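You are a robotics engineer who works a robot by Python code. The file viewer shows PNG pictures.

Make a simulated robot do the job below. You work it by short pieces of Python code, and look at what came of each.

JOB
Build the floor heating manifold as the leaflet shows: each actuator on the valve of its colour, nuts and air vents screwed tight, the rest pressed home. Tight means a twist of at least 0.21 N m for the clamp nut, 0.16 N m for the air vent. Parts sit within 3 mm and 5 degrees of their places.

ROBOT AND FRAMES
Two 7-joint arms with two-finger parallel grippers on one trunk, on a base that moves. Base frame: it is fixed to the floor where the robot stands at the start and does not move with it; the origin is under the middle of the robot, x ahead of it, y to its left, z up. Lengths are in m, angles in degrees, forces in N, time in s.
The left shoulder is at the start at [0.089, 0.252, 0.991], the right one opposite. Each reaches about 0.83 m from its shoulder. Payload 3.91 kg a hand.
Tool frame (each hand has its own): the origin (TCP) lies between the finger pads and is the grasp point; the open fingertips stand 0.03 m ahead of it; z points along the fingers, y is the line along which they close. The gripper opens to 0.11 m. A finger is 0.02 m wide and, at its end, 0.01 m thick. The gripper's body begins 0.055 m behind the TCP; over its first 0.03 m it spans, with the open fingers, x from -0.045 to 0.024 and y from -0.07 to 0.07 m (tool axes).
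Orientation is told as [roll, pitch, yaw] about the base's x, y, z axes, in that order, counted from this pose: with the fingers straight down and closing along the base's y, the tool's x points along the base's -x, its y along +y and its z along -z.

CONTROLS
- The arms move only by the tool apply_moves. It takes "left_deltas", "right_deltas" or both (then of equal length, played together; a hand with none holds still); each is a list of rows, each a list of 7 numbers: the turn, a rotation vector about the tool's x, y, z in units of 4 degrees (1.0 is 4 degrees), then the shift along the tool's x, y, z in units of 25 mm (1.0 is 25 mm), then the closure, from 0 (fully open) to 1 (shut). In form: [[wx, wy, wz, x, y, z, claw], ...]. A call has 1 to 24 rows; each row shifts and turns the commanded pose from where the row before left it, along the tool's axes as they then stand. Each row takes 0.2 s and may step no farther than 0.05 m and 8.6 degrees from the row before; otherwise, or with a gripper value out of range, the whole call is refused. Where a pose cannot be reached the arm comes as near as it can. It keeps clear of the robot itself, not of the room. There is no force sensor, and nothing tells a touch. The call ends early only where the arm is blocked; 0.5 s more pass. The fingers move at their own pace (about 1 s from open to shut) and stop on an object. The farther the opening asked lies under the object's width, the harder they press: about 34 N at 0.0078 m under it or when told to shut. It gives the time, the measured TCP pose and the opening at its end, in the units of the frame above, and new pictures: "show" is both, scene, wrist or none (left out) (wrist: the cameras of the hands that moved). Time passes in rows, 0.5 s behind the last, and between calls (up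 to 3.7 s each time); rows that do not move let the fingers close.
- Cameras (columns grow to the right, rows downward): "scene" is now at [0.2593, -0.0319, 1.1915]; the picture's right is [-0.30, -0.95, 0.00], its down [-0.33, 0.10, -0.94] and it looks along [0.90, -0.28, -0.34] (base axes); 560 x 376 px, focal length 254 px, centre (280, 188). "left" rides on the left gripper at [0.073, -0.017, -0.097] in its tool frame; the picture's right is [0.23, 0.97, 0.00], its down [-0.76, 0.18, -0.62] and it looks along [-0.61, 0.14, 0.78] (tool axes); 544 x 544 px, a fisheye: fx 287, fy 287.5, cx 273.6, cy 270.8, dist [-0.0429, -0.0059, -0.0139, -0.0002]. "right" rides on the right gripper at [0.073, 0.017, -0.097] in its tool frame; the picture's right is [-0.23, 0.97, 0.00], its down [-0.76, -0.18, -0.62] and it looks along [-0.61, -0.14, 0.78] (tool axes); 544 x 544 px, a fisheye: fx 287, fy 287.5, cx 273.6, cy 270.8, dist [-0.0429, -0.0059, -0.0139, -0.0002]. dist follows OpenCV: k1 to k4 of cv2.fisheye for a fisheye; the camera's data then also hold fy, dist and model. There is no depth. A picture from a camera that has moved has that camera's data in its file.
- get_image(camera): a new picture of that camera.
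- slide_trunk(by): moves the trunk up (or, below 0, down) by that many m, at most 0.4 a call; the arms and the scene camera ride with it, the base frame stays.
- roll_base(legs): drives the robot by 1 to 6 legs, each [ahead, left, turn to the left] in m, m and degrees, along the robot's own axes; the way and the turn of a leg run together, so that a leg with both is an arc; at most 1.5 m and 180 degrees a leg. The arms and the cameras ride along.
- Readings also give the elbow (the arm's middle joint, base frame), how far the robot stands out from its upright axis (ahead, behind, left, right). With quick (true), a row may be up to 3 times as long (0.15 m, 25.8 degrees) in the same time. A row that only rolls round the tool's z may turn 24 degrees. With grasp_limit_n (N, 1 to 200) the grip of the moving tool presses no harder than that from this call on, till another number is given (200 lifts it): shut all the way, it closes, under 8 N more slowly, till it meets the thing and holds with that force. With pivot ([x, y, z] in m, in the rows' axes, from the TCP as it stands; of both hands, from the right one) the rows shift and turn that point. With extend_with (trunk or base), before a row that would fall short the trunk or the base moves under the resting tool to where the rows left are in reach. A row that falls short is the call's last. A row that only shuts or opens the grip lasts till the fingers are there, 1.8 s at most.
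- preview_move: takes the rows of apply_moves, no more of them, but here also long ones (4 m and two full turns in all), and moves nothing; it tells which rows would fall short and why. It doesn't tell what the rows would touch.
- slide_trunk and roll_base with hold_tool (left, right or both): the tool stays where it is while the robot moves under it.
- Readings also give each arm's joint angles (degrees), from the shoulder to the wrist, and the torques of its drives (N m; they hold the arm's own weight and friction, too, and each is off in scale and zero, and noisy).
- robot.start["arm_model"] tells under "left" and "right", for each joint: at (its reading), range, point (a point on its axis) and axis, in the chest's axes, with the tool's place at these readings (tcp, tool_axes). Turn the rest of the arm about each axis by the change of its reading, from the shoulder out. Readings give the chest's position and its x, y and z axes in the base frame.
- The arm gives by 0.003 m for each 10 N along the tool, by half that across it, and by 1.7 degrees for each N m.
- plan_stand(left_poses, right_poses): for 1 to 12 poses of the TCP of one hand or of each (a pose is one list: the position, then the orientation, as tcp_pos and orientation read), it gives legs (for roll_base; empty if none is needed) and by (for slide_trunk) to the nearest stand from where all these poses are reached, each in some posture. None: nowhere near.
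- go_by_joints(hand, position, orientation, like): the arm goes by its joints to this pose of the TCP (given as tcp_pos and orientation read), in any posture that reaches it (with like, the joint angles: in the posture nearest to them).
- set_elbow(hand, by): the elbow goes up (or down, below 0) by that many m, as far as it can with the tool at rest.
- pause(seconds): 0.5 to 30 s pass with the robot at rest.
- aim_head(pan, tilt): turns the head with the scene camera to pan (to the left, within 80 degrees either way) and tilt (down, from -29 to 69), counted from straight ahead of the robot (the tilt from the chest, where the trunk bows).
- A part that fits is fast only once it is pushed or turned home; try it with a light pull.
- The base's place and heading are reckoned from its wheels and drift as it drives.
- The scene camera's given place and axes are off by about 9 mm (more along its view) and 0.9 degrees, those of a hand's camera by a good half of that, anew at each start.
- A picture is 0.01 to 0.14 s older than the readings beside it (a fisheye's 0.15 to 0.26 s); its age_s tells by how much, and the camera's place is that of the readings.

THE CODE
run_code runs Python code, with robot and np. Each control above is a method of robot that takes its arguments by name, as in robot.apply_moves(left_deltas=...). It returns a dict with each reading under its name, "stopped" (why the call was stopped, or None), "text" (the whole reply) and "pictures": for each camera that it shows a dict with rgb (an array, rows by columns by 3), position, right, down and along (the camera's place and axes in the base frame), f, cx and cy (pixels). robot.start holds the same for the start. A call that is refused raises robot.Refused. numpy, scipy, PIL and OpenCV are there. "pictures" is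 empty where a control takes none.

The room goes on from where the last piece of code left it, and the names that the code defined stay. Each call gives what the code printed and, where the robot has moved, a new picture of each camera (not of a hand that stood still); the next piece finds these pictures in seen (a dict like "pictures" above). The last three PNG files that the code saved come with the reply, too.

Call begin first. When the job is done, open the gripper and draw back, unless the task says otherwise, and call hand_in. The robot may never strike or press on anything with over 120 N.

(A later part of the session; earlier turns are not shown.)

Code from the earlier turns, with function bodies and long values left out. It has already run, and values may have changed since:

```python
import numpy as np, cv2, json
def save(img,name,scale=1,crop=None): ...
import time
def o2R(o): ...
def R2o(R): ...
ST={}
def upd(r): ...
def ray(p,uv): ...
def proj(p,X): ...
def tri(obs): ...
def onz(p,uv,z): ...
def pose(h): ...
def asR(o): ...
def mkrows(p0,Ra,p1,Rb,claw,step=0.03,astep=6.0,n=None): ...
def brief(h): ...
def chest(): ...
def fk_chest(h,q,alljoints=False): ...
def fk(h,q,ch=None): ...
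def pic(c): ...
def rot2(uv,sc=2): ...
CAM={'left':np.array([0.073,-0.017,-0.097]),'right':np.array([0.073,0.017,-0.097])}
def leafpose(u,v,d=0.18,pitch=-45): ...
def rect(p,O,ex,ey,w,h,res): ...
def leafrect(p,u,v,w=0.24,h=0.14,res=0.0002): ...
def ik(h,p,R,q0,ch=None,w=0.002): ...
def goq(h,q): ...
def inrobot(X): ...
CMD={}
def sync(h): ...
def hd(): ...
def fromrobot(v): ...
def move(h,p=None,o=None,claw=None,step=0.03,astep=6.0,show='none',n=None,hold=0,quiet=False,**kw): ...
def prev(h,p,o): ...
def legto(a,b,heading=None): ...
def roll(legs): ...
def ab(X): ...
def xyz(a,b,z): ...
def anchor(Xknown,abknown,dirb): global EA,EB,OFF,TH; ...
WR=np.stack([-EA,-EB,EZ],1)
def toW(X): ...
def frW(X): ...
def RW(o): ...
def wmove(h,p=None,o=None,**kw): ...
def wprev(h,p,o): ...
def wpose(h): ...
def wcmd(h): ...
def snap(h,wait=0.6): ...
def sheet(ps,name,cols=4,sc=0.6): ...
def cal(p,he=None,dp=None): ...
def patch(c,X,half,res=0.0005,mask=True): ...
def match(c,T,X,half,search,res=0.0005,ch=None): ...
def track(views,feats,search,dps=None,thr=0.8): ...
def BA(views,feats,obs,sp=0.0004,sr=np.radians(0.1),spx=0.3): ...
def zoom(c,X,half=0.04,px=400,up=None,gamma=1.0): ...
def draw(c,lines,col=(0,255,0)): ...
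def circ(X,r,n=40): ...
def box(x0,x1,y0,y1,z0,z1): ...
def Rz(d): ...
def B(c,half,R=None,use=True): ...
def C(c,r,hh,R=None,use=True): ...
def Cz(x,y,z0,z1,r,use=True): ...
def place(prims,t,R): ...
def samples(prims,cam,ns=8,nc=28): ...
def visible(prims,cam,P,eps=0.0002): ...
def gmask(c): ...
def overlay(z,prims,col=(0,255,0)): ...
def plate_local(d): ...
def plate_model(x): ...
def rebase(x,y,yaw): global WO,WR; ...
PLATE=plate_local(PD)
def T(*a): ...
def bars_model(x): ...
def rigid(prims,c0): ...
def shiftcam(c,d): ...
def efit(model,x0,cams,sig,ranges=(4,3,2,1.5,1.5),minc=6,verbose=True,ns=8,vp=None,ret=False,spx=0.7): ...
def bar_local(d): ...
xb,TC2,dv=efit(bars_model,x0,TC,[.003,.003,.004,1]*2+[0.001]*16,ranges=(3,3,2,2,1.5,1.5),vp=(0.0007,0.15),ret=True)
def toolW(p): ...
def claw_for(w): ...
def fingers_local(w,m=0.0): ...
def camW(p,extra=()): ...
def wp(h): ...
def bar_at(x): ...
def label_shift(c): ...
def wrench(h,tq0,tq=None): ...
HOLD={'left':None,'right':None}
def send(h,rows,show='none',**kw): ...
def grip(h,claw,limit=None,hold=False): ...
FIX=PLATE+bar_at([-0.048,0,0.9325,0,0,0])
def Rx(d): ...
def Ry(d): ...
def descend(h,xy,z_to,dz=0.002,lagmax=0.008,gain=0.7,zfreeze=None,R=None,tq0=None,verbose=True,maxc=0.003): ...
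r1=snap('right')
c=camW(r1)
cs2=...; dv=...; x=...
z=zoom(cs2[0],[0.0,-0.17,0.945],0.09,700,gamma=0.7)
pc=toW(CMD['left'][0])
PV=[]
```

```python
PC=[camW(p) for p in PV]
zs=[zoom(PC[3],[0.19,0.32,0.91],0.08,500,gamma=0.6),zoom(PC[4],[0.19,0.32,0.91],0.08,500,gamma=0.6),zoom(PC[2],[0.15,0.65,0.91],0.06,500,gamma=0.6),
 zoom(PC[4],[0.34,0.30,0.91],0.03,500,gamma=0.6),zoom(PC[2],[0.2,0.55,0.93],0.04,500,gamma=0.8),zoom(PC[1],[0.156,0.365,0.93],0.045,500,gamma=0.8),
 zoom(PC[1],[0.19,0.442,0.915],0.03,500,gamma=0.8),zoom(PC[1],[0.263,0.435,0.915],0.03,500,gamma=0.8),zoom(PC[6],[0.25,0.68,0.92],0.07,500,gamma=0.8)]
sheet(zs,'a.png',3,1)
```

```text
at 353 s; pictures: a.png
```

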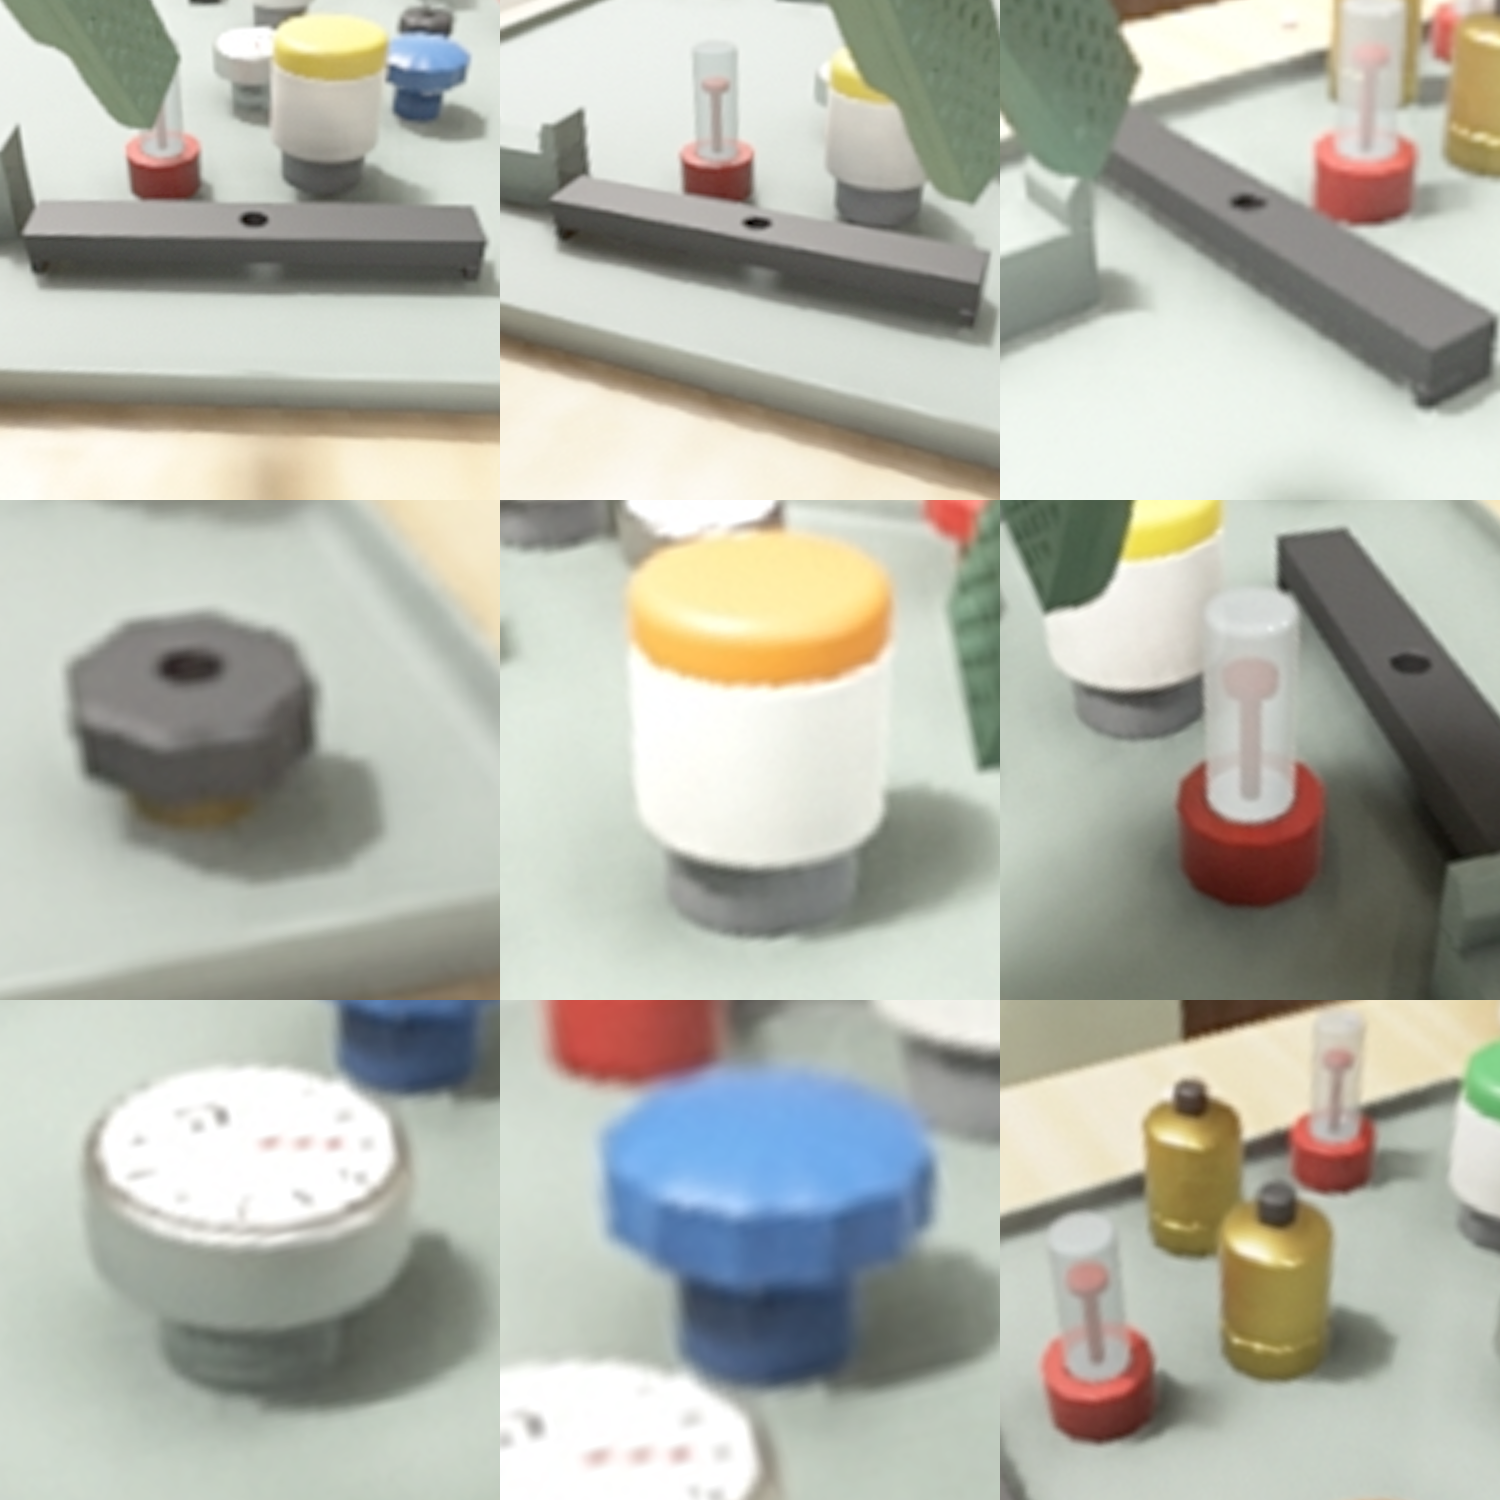

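```python
ZT=0.899
z=zs[8]
init=dict(yel=(0.2165,0.3767),ora=(0.200,0.550),pur=(0.347,0.408),grn=tuple(onz(PC[6],(234,246),0.955)[:2]),blue=(0.263,0.435),red=(0.344,0.546),th1=(0.188,0.442),th2=(0.303,0.608),nut1=(0.343,0.299),nut2=(0.279,0.520),fm1=(0.156,0.365),fm2=(0.363,0.468),fm3=tuple(onz(z,(98,358),0.915)[:2]),fm4=tuple(onz(z,(334,137),0.915)[:2]),v1=tuple(onz(z,(276,190),0.948)[:2]),v2=tuple(onz(z,(190,88),0.948)[:2]))
print(init)
KIND=dict(yel='act',ora='act',pur='act',grn='act',blue='knob',red='knob',th1='th',th2='th',nut1='nut',nut2='nut',fm1='fm',fm2='fm',fm3='fm',fm4='fm',v1='vent',v2='vent')
DIM=dict(act=[0.015,0.014,0.020,0.046,0.054],knob=[0.011,0.016,0.020,0.025],th=[0.011,0.016,0.019,0.028],nut=[0.008,0.008,0.0145,0.018,0.004],fm=[0.013,0.016,0.0075,0.057],vent=[0.0125,0.038,0.004,0.049])
def part_local(k,d=None):
    d=DIM[k] if d is None else d
    if k=='act': return [Cz(0,0,0,d[1],d[0],'bs'),Cz(0,0,d[1],d[3],d[2],'tbs'),Cz(0,0,d[3],d[4],d[2],'ts')]
    if k in('knob','th'): return [Cz(0,0,0,d[1],d[0],'bs'),Cz(0,0,d[1],d[3],d[2],'tbs')]
    if k=='nut': return [Cz(0,0,0,d[1],d[0],'bs'),Cz(0,0,d[1],d[3],d[2],'tbs'),Cz(0,0,d[3]-0.0005,d[3],d[4],'t')]
    if k=='fm': return [Cz(0,0,0,d[1],d[0],'tbs'),Cz(0,0,d[1],d[3],d[2],'tbs')]
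    if k=='vent': return [Cz(0,0,0,d[1],d[0],'bs'),Cz(0,0,d[1],d[3],d[2],'ts')]
def clamp_local(d): return [B([0,0,-d[2]/2],[d[0],d[1],d[2]/2]),Cz(0,0,-0.0005,0,d[3],'t')]   # origin: top of the hole; long axis x
names=list(init); kinds=list(DIM)
def all_model(x):
    i=2*len(names); dd={}
    for k in kinds: dd[k]=x[i:i+len(DIM[k])]; i+=len(DIM[k])
    zt=x[i]; pr=[]
    for j,n in enumerate(names): pr+=place(part_local(KIND[n],dd[KIND[n]]),[x[2*j],x[2*j+1],zt],np.eye(3))
    cd=x[i+1:i+5]; zc=x[i+5]
    for j in range(2): pr+=place(clamp_local(cd),[x[i+6+3*j],x[i+7+3*j],zc],Rz(x[i+8+3*j]))
    return pr
c1=tri([(zs[0],(254,219)),(zs[1],(257,223)),(PC[5],(306,57))]); c2=tri([(zs[2],(247,202)),(PC[6],(364,125)),(TC2[2],(298,253))]); print(c1,c2)
x0=np.r_[np.ravel([init[n] for n in names]),np.concatenate([DIM[k] for k in kinds]),ZT,0.072,0.009,0.011,0.0048,0.916,c1[0][0],c1[0][1],0,c2[0][0],c2[0][1],90]
sg=np.r_[[0.003]*(2*len(names)),[0.001]*sum(len(DIM[k]) for k in kinds),0.001,0.002,0.001,0.001,0.0005,0.002,.003,.003,2,.003,.003,2]
cams=PC+[TC2[i] for i in(3,5,6,7)]
t0=time.time(); xa,cams2,dv=efit(all_model,x0,cams,sg,ranges=(5,4,3,2,1.5),vp=(0.0008,0.15),ret=True,ns=5); print(time.time()-t0)
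for j,n in enumerate(names): print(n,xa[2*j:2*j+2])
i=2*len(names)
for k in kinds: print(k,xa[i:i+len(DIM[k])]); i+=len(DIM[k])
print(xa[i:]); print(np.c_[dv[:,:3]*1000,np.degrees(dv[:,3:])].round(2))
sheet([overlay(zoom(cams2[i],X,h,800,gamma=0.8),all_model(xa),(0,0,255)) for i,X,h in [(6,[0.27,0.62,0.92],0.13),(5,[0.27,0.38,0.92],0.13),(3,[0.24,0.36,0.92],0.12),(2,[0.22,0.6,0.92],0.12)]],'a.png',2,1)
```

```text
{'yel': (0.2165, 0.3767), 'ora': (0.2, 0.55), 'pur': (0.347, 0.408), 'grn': (np.float64(0.3360000637374071), np.float64(0.6693025027181058)), 'blue': (0.263, 0.435), 'red': (0.344, 0.546), 'th1': (0.188, 0.442), 'th2': (0.303, 0.608), 'nut1': (0.343, 0.299), 'nut2': (0.279, 0.52), 'fm1': (0.156, 0.365), 'fm2': (0.363, 0.468), 'fm3': (np.float64(0.19755652471548224), np.float64(0.6654968950151863)), 'fm4': (np.float64(0.3071666513245345), np.float64(0.7244231667440336)), 'v1': (np.float64(0.25052271018624106), np.float64(0.6671047854703339)), 'v2': (np.float64(0.25496482863758946), np.float64(0.7245109488949709))}
(array([0.192 , 0.3199, 0.9209]), [0.001, 0.0009, 0.0003]) (array([0.1538, 0.6569, 0.919 ]), [0.0006, 0.0004, 0.0004])
efit n 9786 med px 0.27
48.61541509628296
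yel [0.2177 0.3772]
ora [0.2007 0.5502]
pur [0.3426 0.4078]
grn [0.337  0.6705]
blue [0.263  0.4349]
red [0.3431 0.5458]
th1 [0.1886 0.443 ]
th2 [0.3005 0.6058]
nut1 [0.3361 0.3011]
nut2 [0.2805 0.5211]
fm1 [0.158  0.3664]
fm2 [0.3557 0.4667]
fm3 [0.1956 0.6621]
fm4 [0.3053 0.7237]
v1 [0.2454 0.6596]
v2 [0.2505 0.7168]
act [0.0158 0.0162 0.0201 0.0472 0.0473]
knob [0.0103 0.0143 0.0191 0.027 ]
th [0.0106 0.0155 0.0177 0.0287]
nut [0.0089 0.0072 0.0146 0.0155 0.0035]
fm [0.0136 0.0156 0.0079 0.0554]
vent [0.0143 0.038  0.0046 0.0503]
[ 0.9024  0.0707  0.0099  0.0147  0.0041  0.9181  0.1932  0.32    0.3715  0.1526  0.657  90.0412]
[[ 0.53  0.97 -0.94  0.03  0.08  0.01]
 [ 0.57  1.58  0.01  0.08 -0.    0.05]
 [-1.1   0.49 -0.16 -0.03  0.18  0.15]
 [ 1.3  -1.36 -1.24 -0.17  0.01 -0.1 ]
 [ 0.99 -1.36 -0.66 -0.11 -0.05 -0.06]
 [ 0.87 -0.23  0.33 -0.02 -0.03 -0.02]
 [-0.23  0.34 -0.63  0.03  0.04  0.03]
 [-0.92 -0.19  1.21 -0.08  0.06 -0.05]
 [-0.33  0.62 -0.23  0.01  0.12 -0.08]
 [ 0.63  0.17 -0.15  0.08  0.08  0.16]
 [-0.27  0.08 -0.05  0.18  0.08 -0.31]]
at 353 s; pictures: a.png
```

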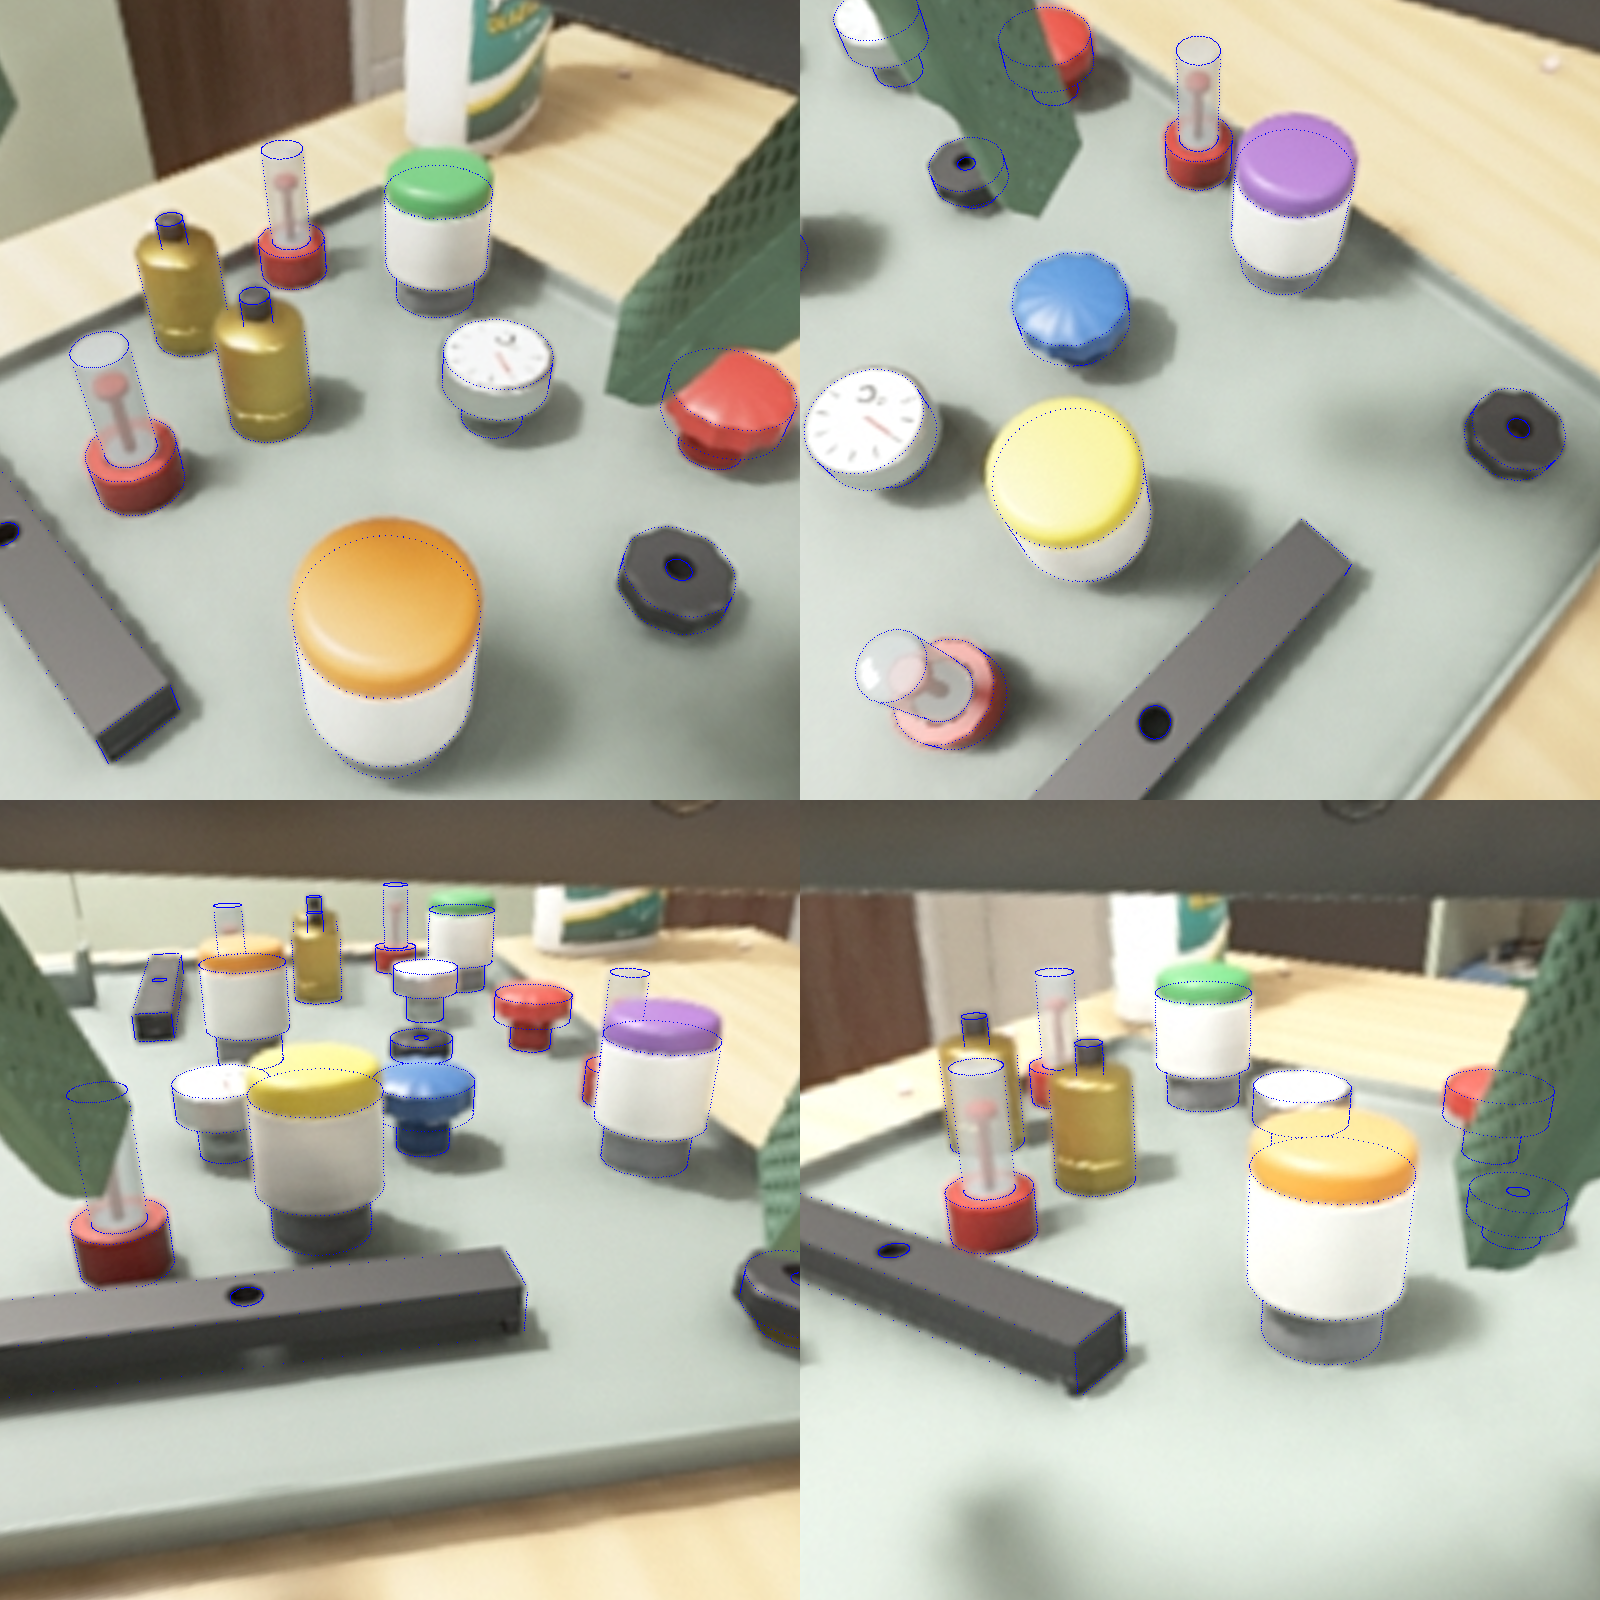

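```python
ZT=0.9024; ZTAB=0.8998
i=2*len(names)
for k in kinds: DIM[k]=list(xa[i:i+len(DIM[k])]); i+=len(DIM[k])
DIM['act'][4]=0.0555
CD=[0.0707,0.0099,0.012,0.0041]
PARTS={n:dict(k=KIND[n],p=np.array([xa[2*j],xa[2*j+1],ZT])) for j,n in enumerate(names)}
PARTS['cl1']=dict(k='clamp',p=np.array([0.1932,0.32,0.9181]),yaw=0.37); PARTS['cl2']=dict(k='clamp',p=np.array([0.1526,0.657,0.9181]),yaw=90.0)
def prims_of(n):
    q=PARTS[n]
    return place(clamp_local(CD),q['p'],Rz(q['yaw'])) if q['k']=='clamp' else place(part_local(q['k']),q['p'],np.eye(3))
BARS=bar_at([-0.048,0,0.9325,0,0,0])+bar_at([0.0484,0,0.9328,0,0,0])
STATIC=[B([x,y,0.922],[0.025,0.009,0.02],use=False) for x in(0.0048,0.0903) for y in(0.34,0.667)]+[B([0.28,-0.15,0.935],[0.11,0.075,0.036],use=False),Cz(0.50,0.73,0.9,1.18,0.06,use=False),B([0.50,0.0,1.03],[0.11,0.22,0.135],use=False)]
def sdf(p,P):
    L=(P-p['c'])@p['R']
    d=abs(L)-p['h'] if p['k']=='b' else np.c_[np.hypot(L[:,0],L[:,1])-p['r'],abs(L[:,2])-p['hh']]
    return np.linalg.norm(np.maximum(d,0),axis=1)+np.minimum(d.max(1),0)
def boxpts(b,res=0.005):
    g=[np.linspace(-h,h,max(2,int(2*h/res)+1)) for h in b['h']]; G=np.stack(np.meshgrid(*g,indexing='ij'),-1).reshape(-1,3)
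    return b['c']+G[(abs(abs(G)-b['h'])<1e-9).any(1)]@b['R'].T
_gp={}
def gripper_pts(h,w):
    k=(h,round(w,3))
    if k not in _gp:
        bs=fingers_local(w)+[B([-0.0105,0,-0.07],[0.0345,0.075,0.015]),B([0,0,-0.11],[0.047,0.075,0.025]),B(CAM[h]+[0.005,0,-0.008],[0.025,0.025,0.025])]
        _gp[k]=np.vstack([boxpts(b,0.004 if i<4 else 0.008) for i,b in enumerate(bs)])
    return _gp[k]
def clearance(h,p,R,w,skip=(),detail=False):
    P=np.array(p)+gripper_pts(h,w)@R.T; best=(1,None)
    groups=[(n,prims_of(n)) for n in PARTS if n not in skip]+[('static',STATIC),('plate',PLATE),('bars',BARS)]
    for n,prs in groups:
        for q in prs:
            rad=np.linalg.norm(q['h']) if q['k']=='b' else np.hypot(q['r'],q['hh'])
            if np.linalg.norm(q['c']-p)>rad+0.2: continue
            d=sdf(q,P).min()
            if d<best[0]: best=(d,n)
    return best if detail else best[0]
GZ=dict(act=0.048,knob=0.038,th=0.038,nut=0.0345,fm=0.0345,vent=0.038,clamp=0.019)
GW=dict(act=0.040,knob=0.039,th=0.037,nut=0.030,fm=0.027,vent=0.0286,clamp=0.020)
def wik(h,p,R,q0=None):
    return ik(h,frW(p),WR@R,np.array(ST[h+'_joint angles'] if q0 is None else q0))
def gpose(n,psi,tilt=0,at=None):
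    q=PARTS[n]; R=o2R([0,tilt,psi]); p=(q['p'] if at is None else np.array(at,float))+[0,0,GZ[q['k']]]
    if tilt:   # keep the part's gripped section at the same place on the pads, tips no lower
        p=p-R[:,2]*0.018+np.array([0,0,-0.018]); low=(p+np.array([[sx*0.01,0,0.03] for sx in(-1,1)])@R.T)[:,2].min()
        p[2]+=max(0,q['p'][2]+GZ[q['k']]-0.03-low-0.0005) if at is None else max(0,at[2]+GZ[q['k']]-0.03-low-0.0005)
    return p,R
for n in('nut1','blue','ora','pur','nut2','yel','th1','fm1'):
    d=PARTS[n]['p'][:2]-[-0.35,0.11]; a=np.degrees(np.arctan2(d[1],d[0]))
    for tilt in(0,-15,-25,-35):
        p,R=gpose(n,a,tilt); q,e=wik('left',p,R)
        if e<0.005 and q[3]>18: print(n,tilt,round(a),np.round(q),clearance('left',p,R,GW[KIND[n]]+0.014,[n],True)); break
    else: print(n,'no')
```

```text
nut1 -25 16 [102.  30. -71.  32.  66. -65.  18.] (np.float64(0.02680586809453756), 'static')
blue -25 28 [100.  49. -72.  46.  68. -67.  27.] (np.float64(0.012684613634709923), 'fm1')
ora -25 39 [100.  57. -71.  41.  70. -66.  24.] (np.float64(0.013945803403533446), 'cl2')
pur no
nut2 -35 33 [101.  41. -68.  19.  67. -51.  13.] (np.float64(0.009610838504382012), 'ora')
yel 0 25 [104.  40. -70.  32.  74. -92.  16.] (np.float64(0.00812275505818212), 'cl1')
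th1 0 32 [104.  43. -69.  25.  74. -90.  13.] (np.float64(0.006732574850078089), 'yel')
fm1 0 27 [100.  57. -75.  64.  82. -90.  34.] (np.float64(0.003397006112603941), 'cl1')
at 353 s; pictures: none, as the robot has not moved
```

```python
def go(h,p,R=None,**kw):
    R=WR.T@CMD[h][1] if R is None else asR(R)
    t=wprev(h,p,R)
    if 'every row is in reach' not in t: raise RuntimeError(t)
    kw.setdefault('quiet',True); return wmove(h,p,R,**kw)
def others(n,rad=0.12):
    out=[]
    for m in PARTS:
        if m!=n and np.linalg.norm(PARTS[m]['p'][:2]-PARTS[n]['p'][:2])<rad: out+=[dict(q,use=False) for q in prims_of(m)]
    return out
def locate(n,cams,sig=0.003,ranges=(5,4,3,2,1.5,1.5)):
    q=PARTS[n]; oth=others(n)
    if q['k']=='clamp':
        m=lambda x:place(clamp_local(CD),[x[0],x[1],q['p'][2]],Rz(x[2]))+oth; x=efit(m,[q['p'][0],q['p'][1],q['yaw']],cams,[sig,sig,2],ranges=ranges,verbose=False,ns=12)
    else:
        m=lambda x:place(part_local(q['k']),[x[0],x[1],q['p'][2]],np.eye(3))+oth; x=efit(m,q['p'][:2],cams,[sig,sig],ranges=ranges,verbose=False)
    print('locate',n,x,'shift mm',((x[:2]-q['p'][:2])*1000).round(1)); return x,m(x)
SHOW=[]
def pick(h,n,psi,tilt=0,hover=0.065,gap=0.014,zc=0.975,limit=200):
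    q=PARTS[n]; w=GW[q['k']]+gap; p,R=gpose(n,psi,tilt)
    cl=min(clearance(h,p+[0,0,dz],R,w,[n],True) for dz in(0,0.015,0.03)); print('clearance',cl)
    assert cl[0]>0.003
    pc=toW(CMD[h][0]); zt=max(p[2]+hover,1.0)
    go(h,[p[0],p[1],max(zt,min(pc[2],1.06))],R,claw=claw_for(w),hold=1)
    if pc[2]>zt+0.002: go(h,[p[0],p[1],zt],R)
    s=snap(h); c=camW(s); x,m=locate(n,[c]); SHOW.append(overlay(zoom(c,q['p']+[0,0,0.015*(q['k']!='clamp')],0.045,400,up=-c['down'],gamma=0.8),m,(255,0,255)))
    assert np.linalg.norm(x[:2]-q['p'][:2])<0.006
    q['p'][:2]=x[:2]
    if q['k']=='clamp': psi+=x[2]-q['yaw']; q['yaw']=x[2]
    p,R=gpose(n,psi,tilt); err=wpose(h)[0]-toW(CMD[h][0])
    go(h,p+[0,0,0.012]-0.6*err*[1,1,0],R,step=0.015)
    err=wpose(h)[0]-toW(CMD[h][0]); go(h,p-0.7*np.clip(err,-0.002,0.002),R,step=0.006,hold=1)
    print('at grasp: off mm',((wpose(h)[0]-p)*1000).round(1))
    wd=grip(h,1.0,limit=limit,hold=True); assert abs(wd-GW[q['k']])<0.006,wd
    t,Rt=wpose(h)[0],WR.T@pose(h)[1]; q['rel']=Rt.T@(q['p']-t); q['rel'][1]=0 if not tilt else q['rel'][1]; q['Rg']=R; q['dz']=t[2]-q['p'][2]; q['held']=h
    pc=toW(CMD[h][0]); go(h,pc+[0,0,0.012],step=0.006); go(h,[pc[0],pc[1],zc+q['dz']],step=0.02)
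def put(h,n,xy,zs,dpsi=0,gap=0.012,via=None):
    q=PARTS[n]; R=Rz(dpsi)@q['Rg']; zb=zs+(0.0157 if q['k']=='clamp' else 0); base=np.array([xy[0],xy[1],zb]); p=base-R@q['rel']; p[2]=zb+q['dz']; w=HOLD[h]+gap
    cl=min(clearance(h,p+[0,0,dz],R,w,[n],True) for dz in(0,0.015,0.03)); print('clearance',cl); assert cl[0]>0.003
    z=toW(CMD[h][0])[2]
    if via is not None: go(h,[via[0],via[1],z],step=0.025)
    go(h,[p[0],p[1],z],R,step=0.025); tq0=list(ST[h+'_joint torques'])
    go(h,p+[0,0,0.008],step=0.015)
    err=wpose(h)[0]-toW(CMD[h][0]); go(h,p-[0,0,0.001+np.clip(err[2],-0.001,0.002)],step=0.004,hold=1)
    t=wpose(h)[0]; print('set down: off mm',((t-p)*1000).round(1),'F',wrench(h,tq0).round(1))
    assert t[2]-p[2]<0.003
    grip(h,claw_for(w)); q['p']=base+(t-p)*[1,1,0]; q['held']=None
    if q['k']=='clamp': q['yaw']+=dpsi
    pc=toW(CMD[h][0]); go(h,pc+[0,0,0.015],step=0.008); go(h,[pc[0],pc[1],max(pc[2]+0.065,1.0)],step=0.02)
    s=snap(h); c=camW(s); x,m=locate(n,[c]); q['p'][:2]=x[:2]; SHOW.append(overlay(zoom(c,q['p']+[0,0,0.015*(q['k']!='clamp')],0.045,400,up=-c['down'],gamma=0.8),m,(255,0,255)))
def show(cols=4):
    if SHOW: sheet(list(SHOW),'a.png',min(cols,len(SHOW)),1); SHOW.clear()
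pick('left','blue',28,-25); put('left','blue',(0.225,0.15),ZTAB,dpsi=-28); show()
```

```text
clearance (np.float64(0.012674203099019354), 'fm1')
locate blue [0.263  0.4356] shift mm [0.  0.7]
at grasp: off mm [ 2.   0.2 -0.6]
grip left 0.0364 None
clearance (np.float64(0.024650793975234314), 'plate')
set down: off mm [ 0.4  1.5 -1.2] F [-0.7 -0.1  0.9]
grip left 0.0485 None
locate blue [0.224  0.1503] shift mm [-1.4 -1.2]
at 370 s; pictures: scene, left, a.png
```

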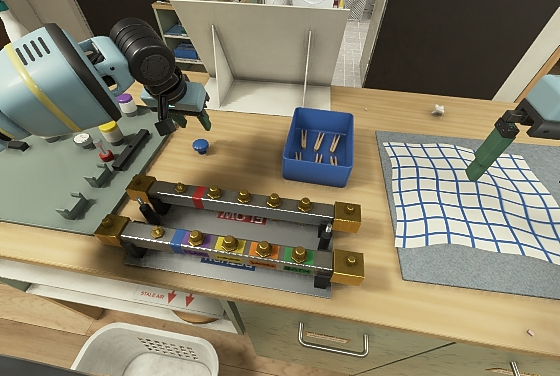

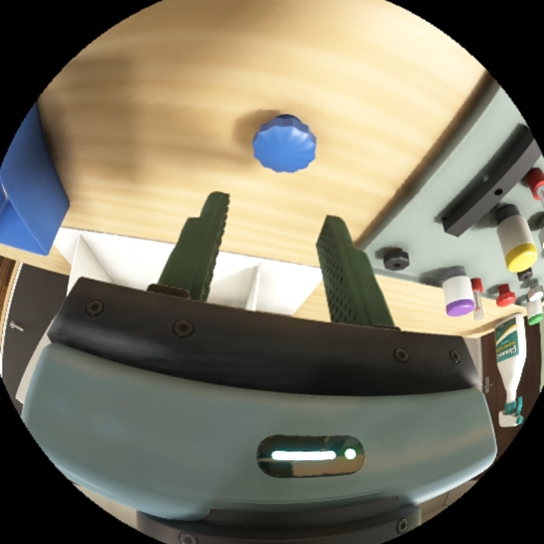

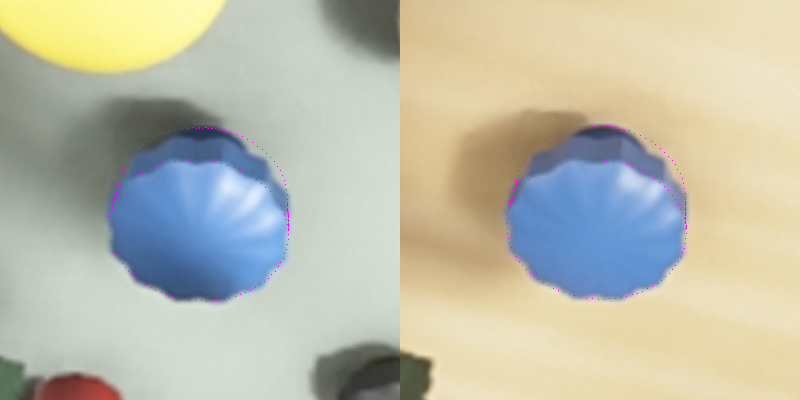

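```python
ZTAB=0.8988; PARTS['blue']['p'][2]=ZTAB
go('left',[0.2,0.25,1.04])
pick('left','ora',39,-25); put('left','ora',(0.215,0.06),ZTAB,dpsi=-39,via=(0.2,0.25))
go('left',[0.215,0.06,1.04])
pick('left','nut1',16,-25); put('left','nut1',(0.28,0.105),ZTAB,dpsi=-16); show()
```

```text
clearance (np.float64(0.013918584186207979), 'cl2')
locate ora [0.2017 0.5498] shift mm [ 1.  -0.4]
at grasp: off mm [0.1 0.3 0.3]
grip left 0.0395 None
clearance (np.float64(0.019146468454786892), 'bars')
set down: off mm [ 1.7  1.4 -1. ] F [-0.6 -0.5 -1.9]
grip left 0.0508 None
locate ora [0.2135 0.0648] shift mm [-3.2  3.4]
clearance (np.float64(0.02643213519731275), 'static')
locate nut1 [0.3342 0.3028] shift mm [-1.9  1.7]
at grasp: off mm [ 1.5  0.8 -0.3]
grip left 0.0289 None
clearance (np.float64(0.01752790637481925), 'ora')
set down: off mm [ 0.7  1.2 -0.7] F [-1.   0.8 -2.4]
grip left 0.0407 None
locate nut1 [0.2807 0.1077] shift mm [0.  1.4]
at 408 s; pictures: scene, left, a.png
```

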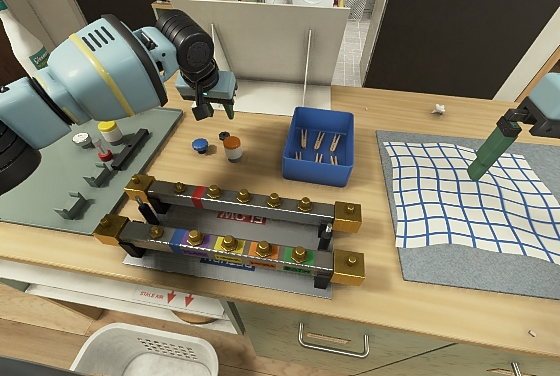

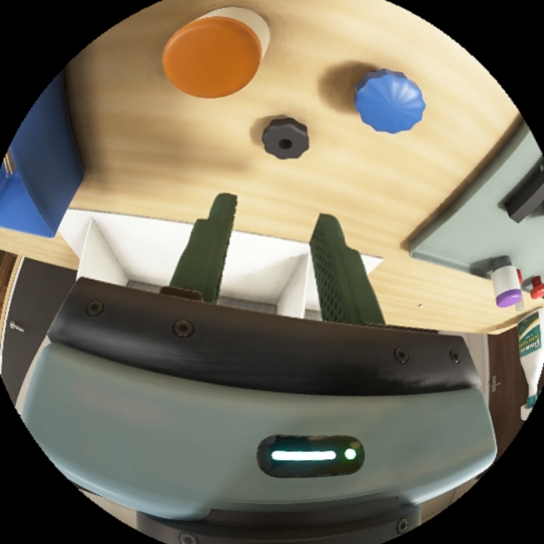

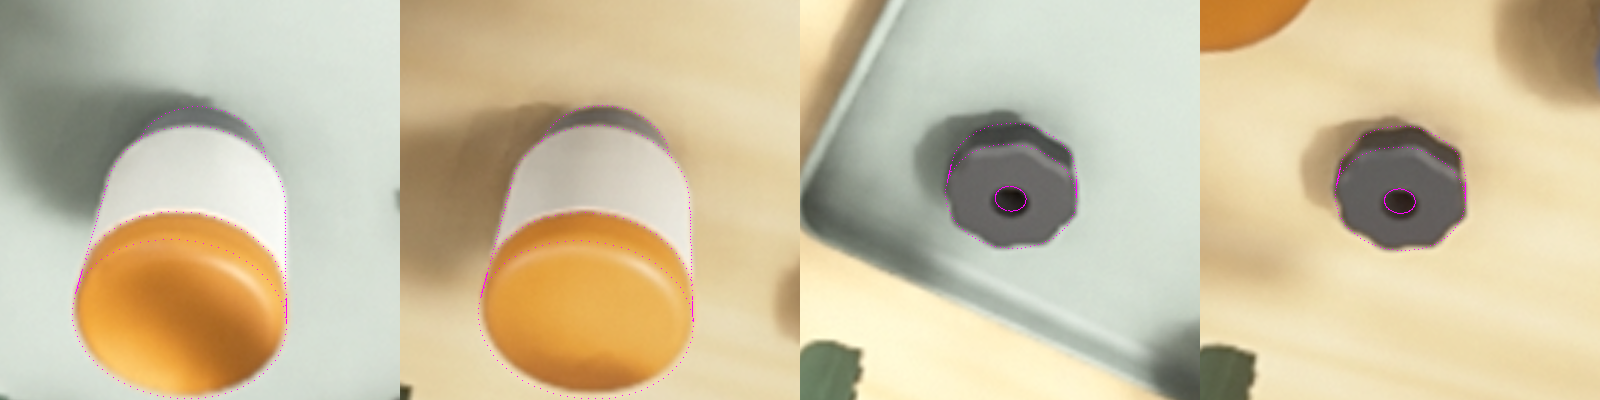

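```python
for n in('nut1','blue','ora'):
    p,R=gpose(n,0); q,e=wik('left',p,R); print(n,np.round(q),round(e,4))
c=PC[6]
print('tray corners',onz(TC2[0],(220,42),0.908),onz(TC2[2],(408,108),0.908),onz(PC[4],(226,157),0.908))
SPOTS=dict(pur=(-0.005,0.40),grn=(-0.005,0.475),th2=(-0.005,0.545),red=(-0.005,0.61),v1=(0.055,0.39),v2=(0.055,0.45),fm2=(0.055,0.51),fm3=(0.055,0.57),fm4=(0.113,0.48),nut2=(0.113,0.42))
for n,xy in SPOTS.items():
    p,R=gpose(n,45,at=[xy[0],xy[1],ZT]); q,e=wik('left',p,R); print(n,np.round(q),round(e,4))
# right arm at the corner stand
def chest_at(X,Y,head):
    c,Cm=chest(); b=np.array(ST['robot x, y, heading'][:2]+[0]); h0=np.degrees(np.arctan2(WR[1,0],WR[0,0])); D=Rz(h0+head-hd())
    return frW([X,Y,0])+D@(c-b),D@Cm
print('robot W',toW(ST['robot x, y, heading'][:2]+[0]))
ch=chest_at(-0.425,0.895,25)
for n in list(SPOTS)+['cl2']:
    d=PARTS[n]['p'][:2]-[-0.27,0.69]; a=np.degrees(np.arctan2(d[1],d[0]))
    for tilt in(0,-15,-25):
        p,R=gpose(n,a,tilt); q,e=ik('right',frW(p),WR@R,np.array([105,45,-75,60,85,-90,20.]),ch)
        if e<0.005 and q[3]>22: print(n,tilt,round(a),np.round(q)); break
    else: print(n,'no')
for n,xy in list(SPOTS.items())+[('cl2',(0.05,0.29))]:
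    p,R=gpose(n,-45,at=[xy[0],xy[1],ZT]); q,e=ik('right',frW(p),WR@R,np.array([105,70,-75,80,85,-90,20.]),ch); print('spot',n,np.round(q),round(e,4))
```

```text
nut1 [106.  11. -73.  24.  73. -89.  13.] 0.0
blue [102.  33. -76.  61.  78. -93.  28.] 0.0
ora [103.  26. -76.  65.  78. -94.  38.] 0.0
tray corners [-0.0404  0.2573  0.908 ] [-0.0492  0.7338  0.908 ] [0.3714 0.2639 0.908 ]
pur [ 99.  88. -81. 101.  89. -86.  59.] 0.0
grn [ 99.  88. -81.  88.  90. -85.  45.] 0.0
th2 [ 97.  85. -80.  71.  91. -84.  31.] 0.0
red [ 96.  78. -74.  49.  88. -87.  16.] 0.0
v1 [ 97.  77. -78.  90.  86. -87.  58.] 0.0
v2 [ 97.  77. -77.  79.  87. -87.  47.] 0.0
fm2 [ 96.  75. -75.  65.  87. -87.  35.] 0.0
fm3 [ 97.  70. -71.  45.  84. -88.  21.] 0.0
fm4 [ 98.  64. -72.  55.  82. -89.  36.] 0.0
nut2 [ 97.  66. -74.  69.  84. -89.  48.] 0.0
robot W [-0.4137 -0.1341  0.    ]
pur -15 -25 [101.  69. -76.  42.  79. -75.  23.]
grn 0 -2 [104.  50. -77.  49.  82. -91.  26.]
th2 0 -8 [100.  63. -76.  63.  84. -89.  33.]
red 0 -13 [104.  54. -77.  34.  82. -89.  18.]
v1 0 -3 [ 99.  68. -77.  84.  85. -89.  44.]
v2 0 3 [100.  61. -77.  82.  83. -90.  43.]
fm2 -15 -20 [ 99.  67. -76.  47.  79. -74.  26.]
fm3 0 -3 [ 98.  74. -78.  98.  85. -87.  51.]
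fm4 0 3 [102.  51. -77.  63.  82. -90.  33.]
nut2 0 -17 [ 99.  72. -77.  64.  86. -87.  33.]
cl2 0 -4 [ 97.  80. -80. 108.  86. -86.  57.]
spot pur [105. 127. -92. 116.  91. -80.  59.] 0.0
spot grn [104. 123. -91. 127.  89. -80.  74.] 0.0
spot th2 [102. 116. -91. 135.  86. -79.  89.] 0.0
spot red [100. 106. -88. 140.  84. -80. 104.] 0.0
spot v1 [103. 116. -92. 104.  92. -79.  57.] 0.0
spot v2 [102. 114. -90. 113.  90. -79.  69.] 0.0
spot fm2 [101. 110. -89. 120.  88. -78.  80.] 0.0
spot fm3 [ 99. 103. -87. 125.  87. -80.  92.] 0.0
spot fm4 [100. 103. -87. 105.  90. -80.  72.] 0.0
spot nut2 [100. 106. -88.  97.  92. -79.  61.] 0.0
spot cl2 [105. 116. -97.  85.  95. -76.  38.] 0.0
at 408 s; pictures: none, as the robot has not moved
```

```python
def robW(): 
    p=toW(ST['robot x, y, heading'][:2]+[0]); return np.array([p[0],p[1],(hd()-np.degrees(np.arctan2(WR[1,0],WR[0,0]))+180)%360-180])
def wleg(X,Y,head=None):
    v=inrobot(frW([X,Y,0])); return [float(v[0]),float(v[1]),0.0 if head is None else float(head-robW()[2])]
def roll(legs):
    r=upd(robot.roll_base(legs=legs)); upd(robot.pause(seconds=0.7)); sync('left'); sync('right'); print('roll',r['stopped'],robW(),ST['stands out'])
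    if r['stopped']: raise RuntimeError(r['text'])
    return r
go('left',[0.2,0.11,1.08],[0,-10,0]); go('left',[0.05,0.12,1.14],[0,0,0],claw=0); go('right',[0.05,-0.39,1.14],[0,0,0])
print(robW())
roll([wleg(-0.735,-0.15)])
roll([[0,0,-robW()[2]]]) if abs(robW()[2])>1.5 else None
roll([wleg(-0.735,0.90)])
r=upd(robot.aim_head(pan=-20,tilt=50)); P12=r['pictures']['scene']; save(P12,'a.png',2)
```

```text
[-0.4137 -0.1341 -0.6346]
roll None [-0.7353 -0.1506 -0.5346] [0.519, 0.28, 0.564, 0.552]
roll None [-0.7323  0.9055 -0.6346] [0.52, 0.28, 0.564, 0.552]
at 426 s; pictures: scene, right, left, a.png
```

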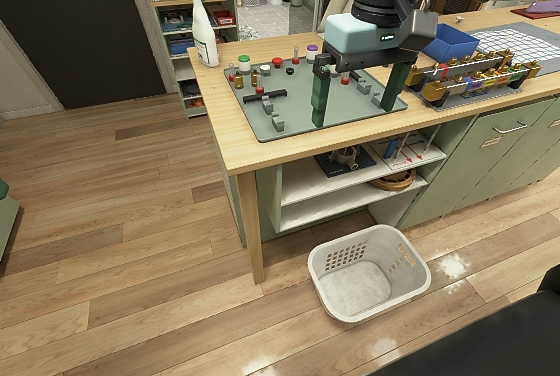

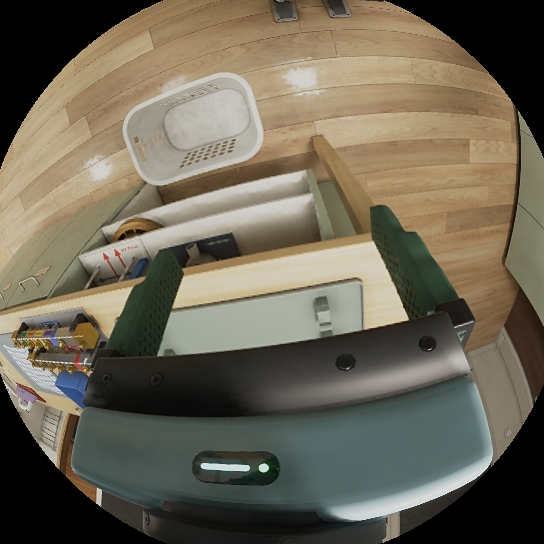

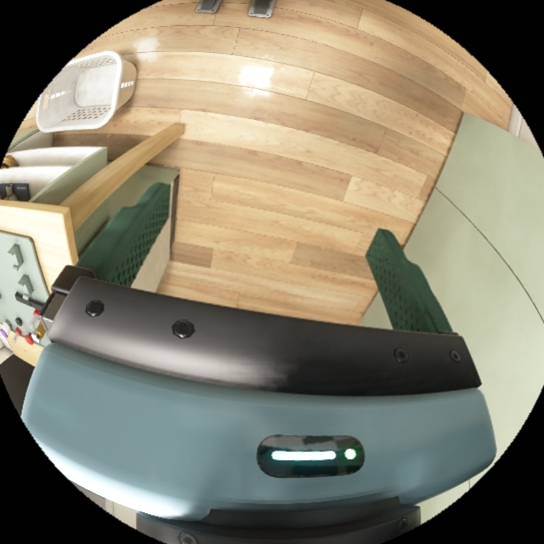

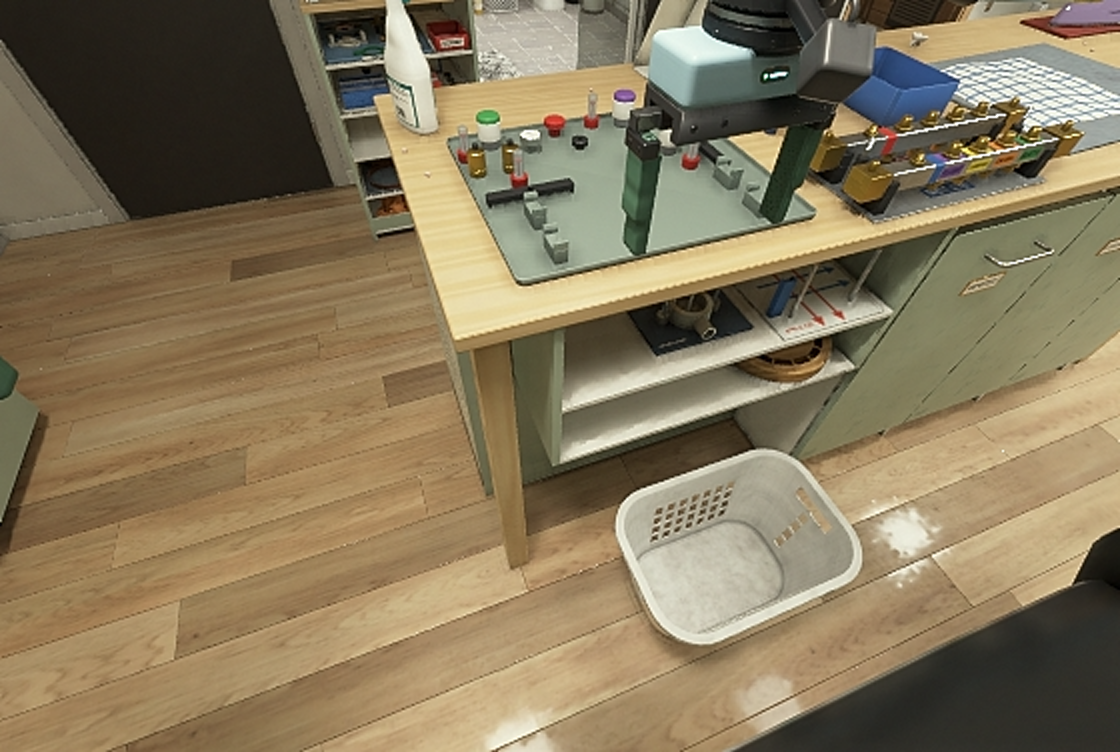

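```python
r1=snap('right',0); c=camW(r1); cs=cal(P12)
print('tray corner',onz(c,(361,279),0.908),onz(cs,(259,141.5),0.908),'other',onz(cs,(408,107),0.908))
print('grn',onz(cs,(244,58),0.958),'pur',onz(cs,(312,47),0.958))
print('basket rim',[onz(c,uv,0.27)[:2] for uv in[(262,135),(256,100),(240,74),(215,72),(125,115),(150,183),(255,160)]])
print('leg',onz(c,(318,138),0),onz(cs,(259,284),0),'corner',onz(cs,(227,170),0.9))
```

```text
tray corner [-0.0436  0.7419  0.908 ] [-0.0543  0.7461  0.908 ] other [-0.0581  0.2844  0.908 ]
grn [0.3178 0.6787 0.958 ] pur [0.3199 0.4263 0.958 ]
basket rim [array([-0.17  ,  0.5865]), array([-0.2972,  0.5977]), array([-0.4033,  0.5707]), array([-0.4367,  0.4945]), array([-0.4156,  0.1323]), array([-0.1181,  0.1288]), array([-0.0867,  0.5407])]
leg [-0.0569  0.7954  0.    ] [-0.0772  0.8135  0.    ] corner [-0.1174  0.8453  0.9   ]
at 426 s; pictures: none, as the robot has not moved
```

```python
roll([wleg(-0.43,0.905)])
roll([[0,0,15-robW()[2]]])
HV=[]
for p,o in [([0.12,0.66,1.08],[0,0,0]),([0.22,0.66,1.07],[0,-10,0]),([0.22,0.52,1.07],[0,-15,-20]),([0.10,0.46,1.08],[0,0,-45])]:
    go('right',p,o); HV.append(snap('right')); print(ST['right_joint angles'])
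cs=[camW(p) for p in HV]
onTray=[n for n in PARTS if PARTS[n]['p'][1]>0.26]
TRAYM=sum([prims_of(n) for n in onTray],[])
sheet([overlay(c,TRAYM,(255,0,255)) for c in cs],'a.png',2,1.3)
```

```text
roll None [-0.4252  0.9093 -0.5346] [0.519, 0.28, 0.564, 0.552]
roll None [-0.4259  0.9077 15.1654] [0.52, 0.28, 0.564, 0.552]
[145.4, 65.3, -113.6, 104.4, 104.2, -92.7, 51.8]
[138.0, 57.6, -112.0, 87.8, 96.6, -82.7, 43.4]
[137.0, 71.0, -110.8, 85.6, 86.6, -83.9, 48.8]
[144.3, 88.0, -105.0, 96.4, 92.8, -105.6, 69.0]
at 439 s; pictures: scene, right, left, a.png
```

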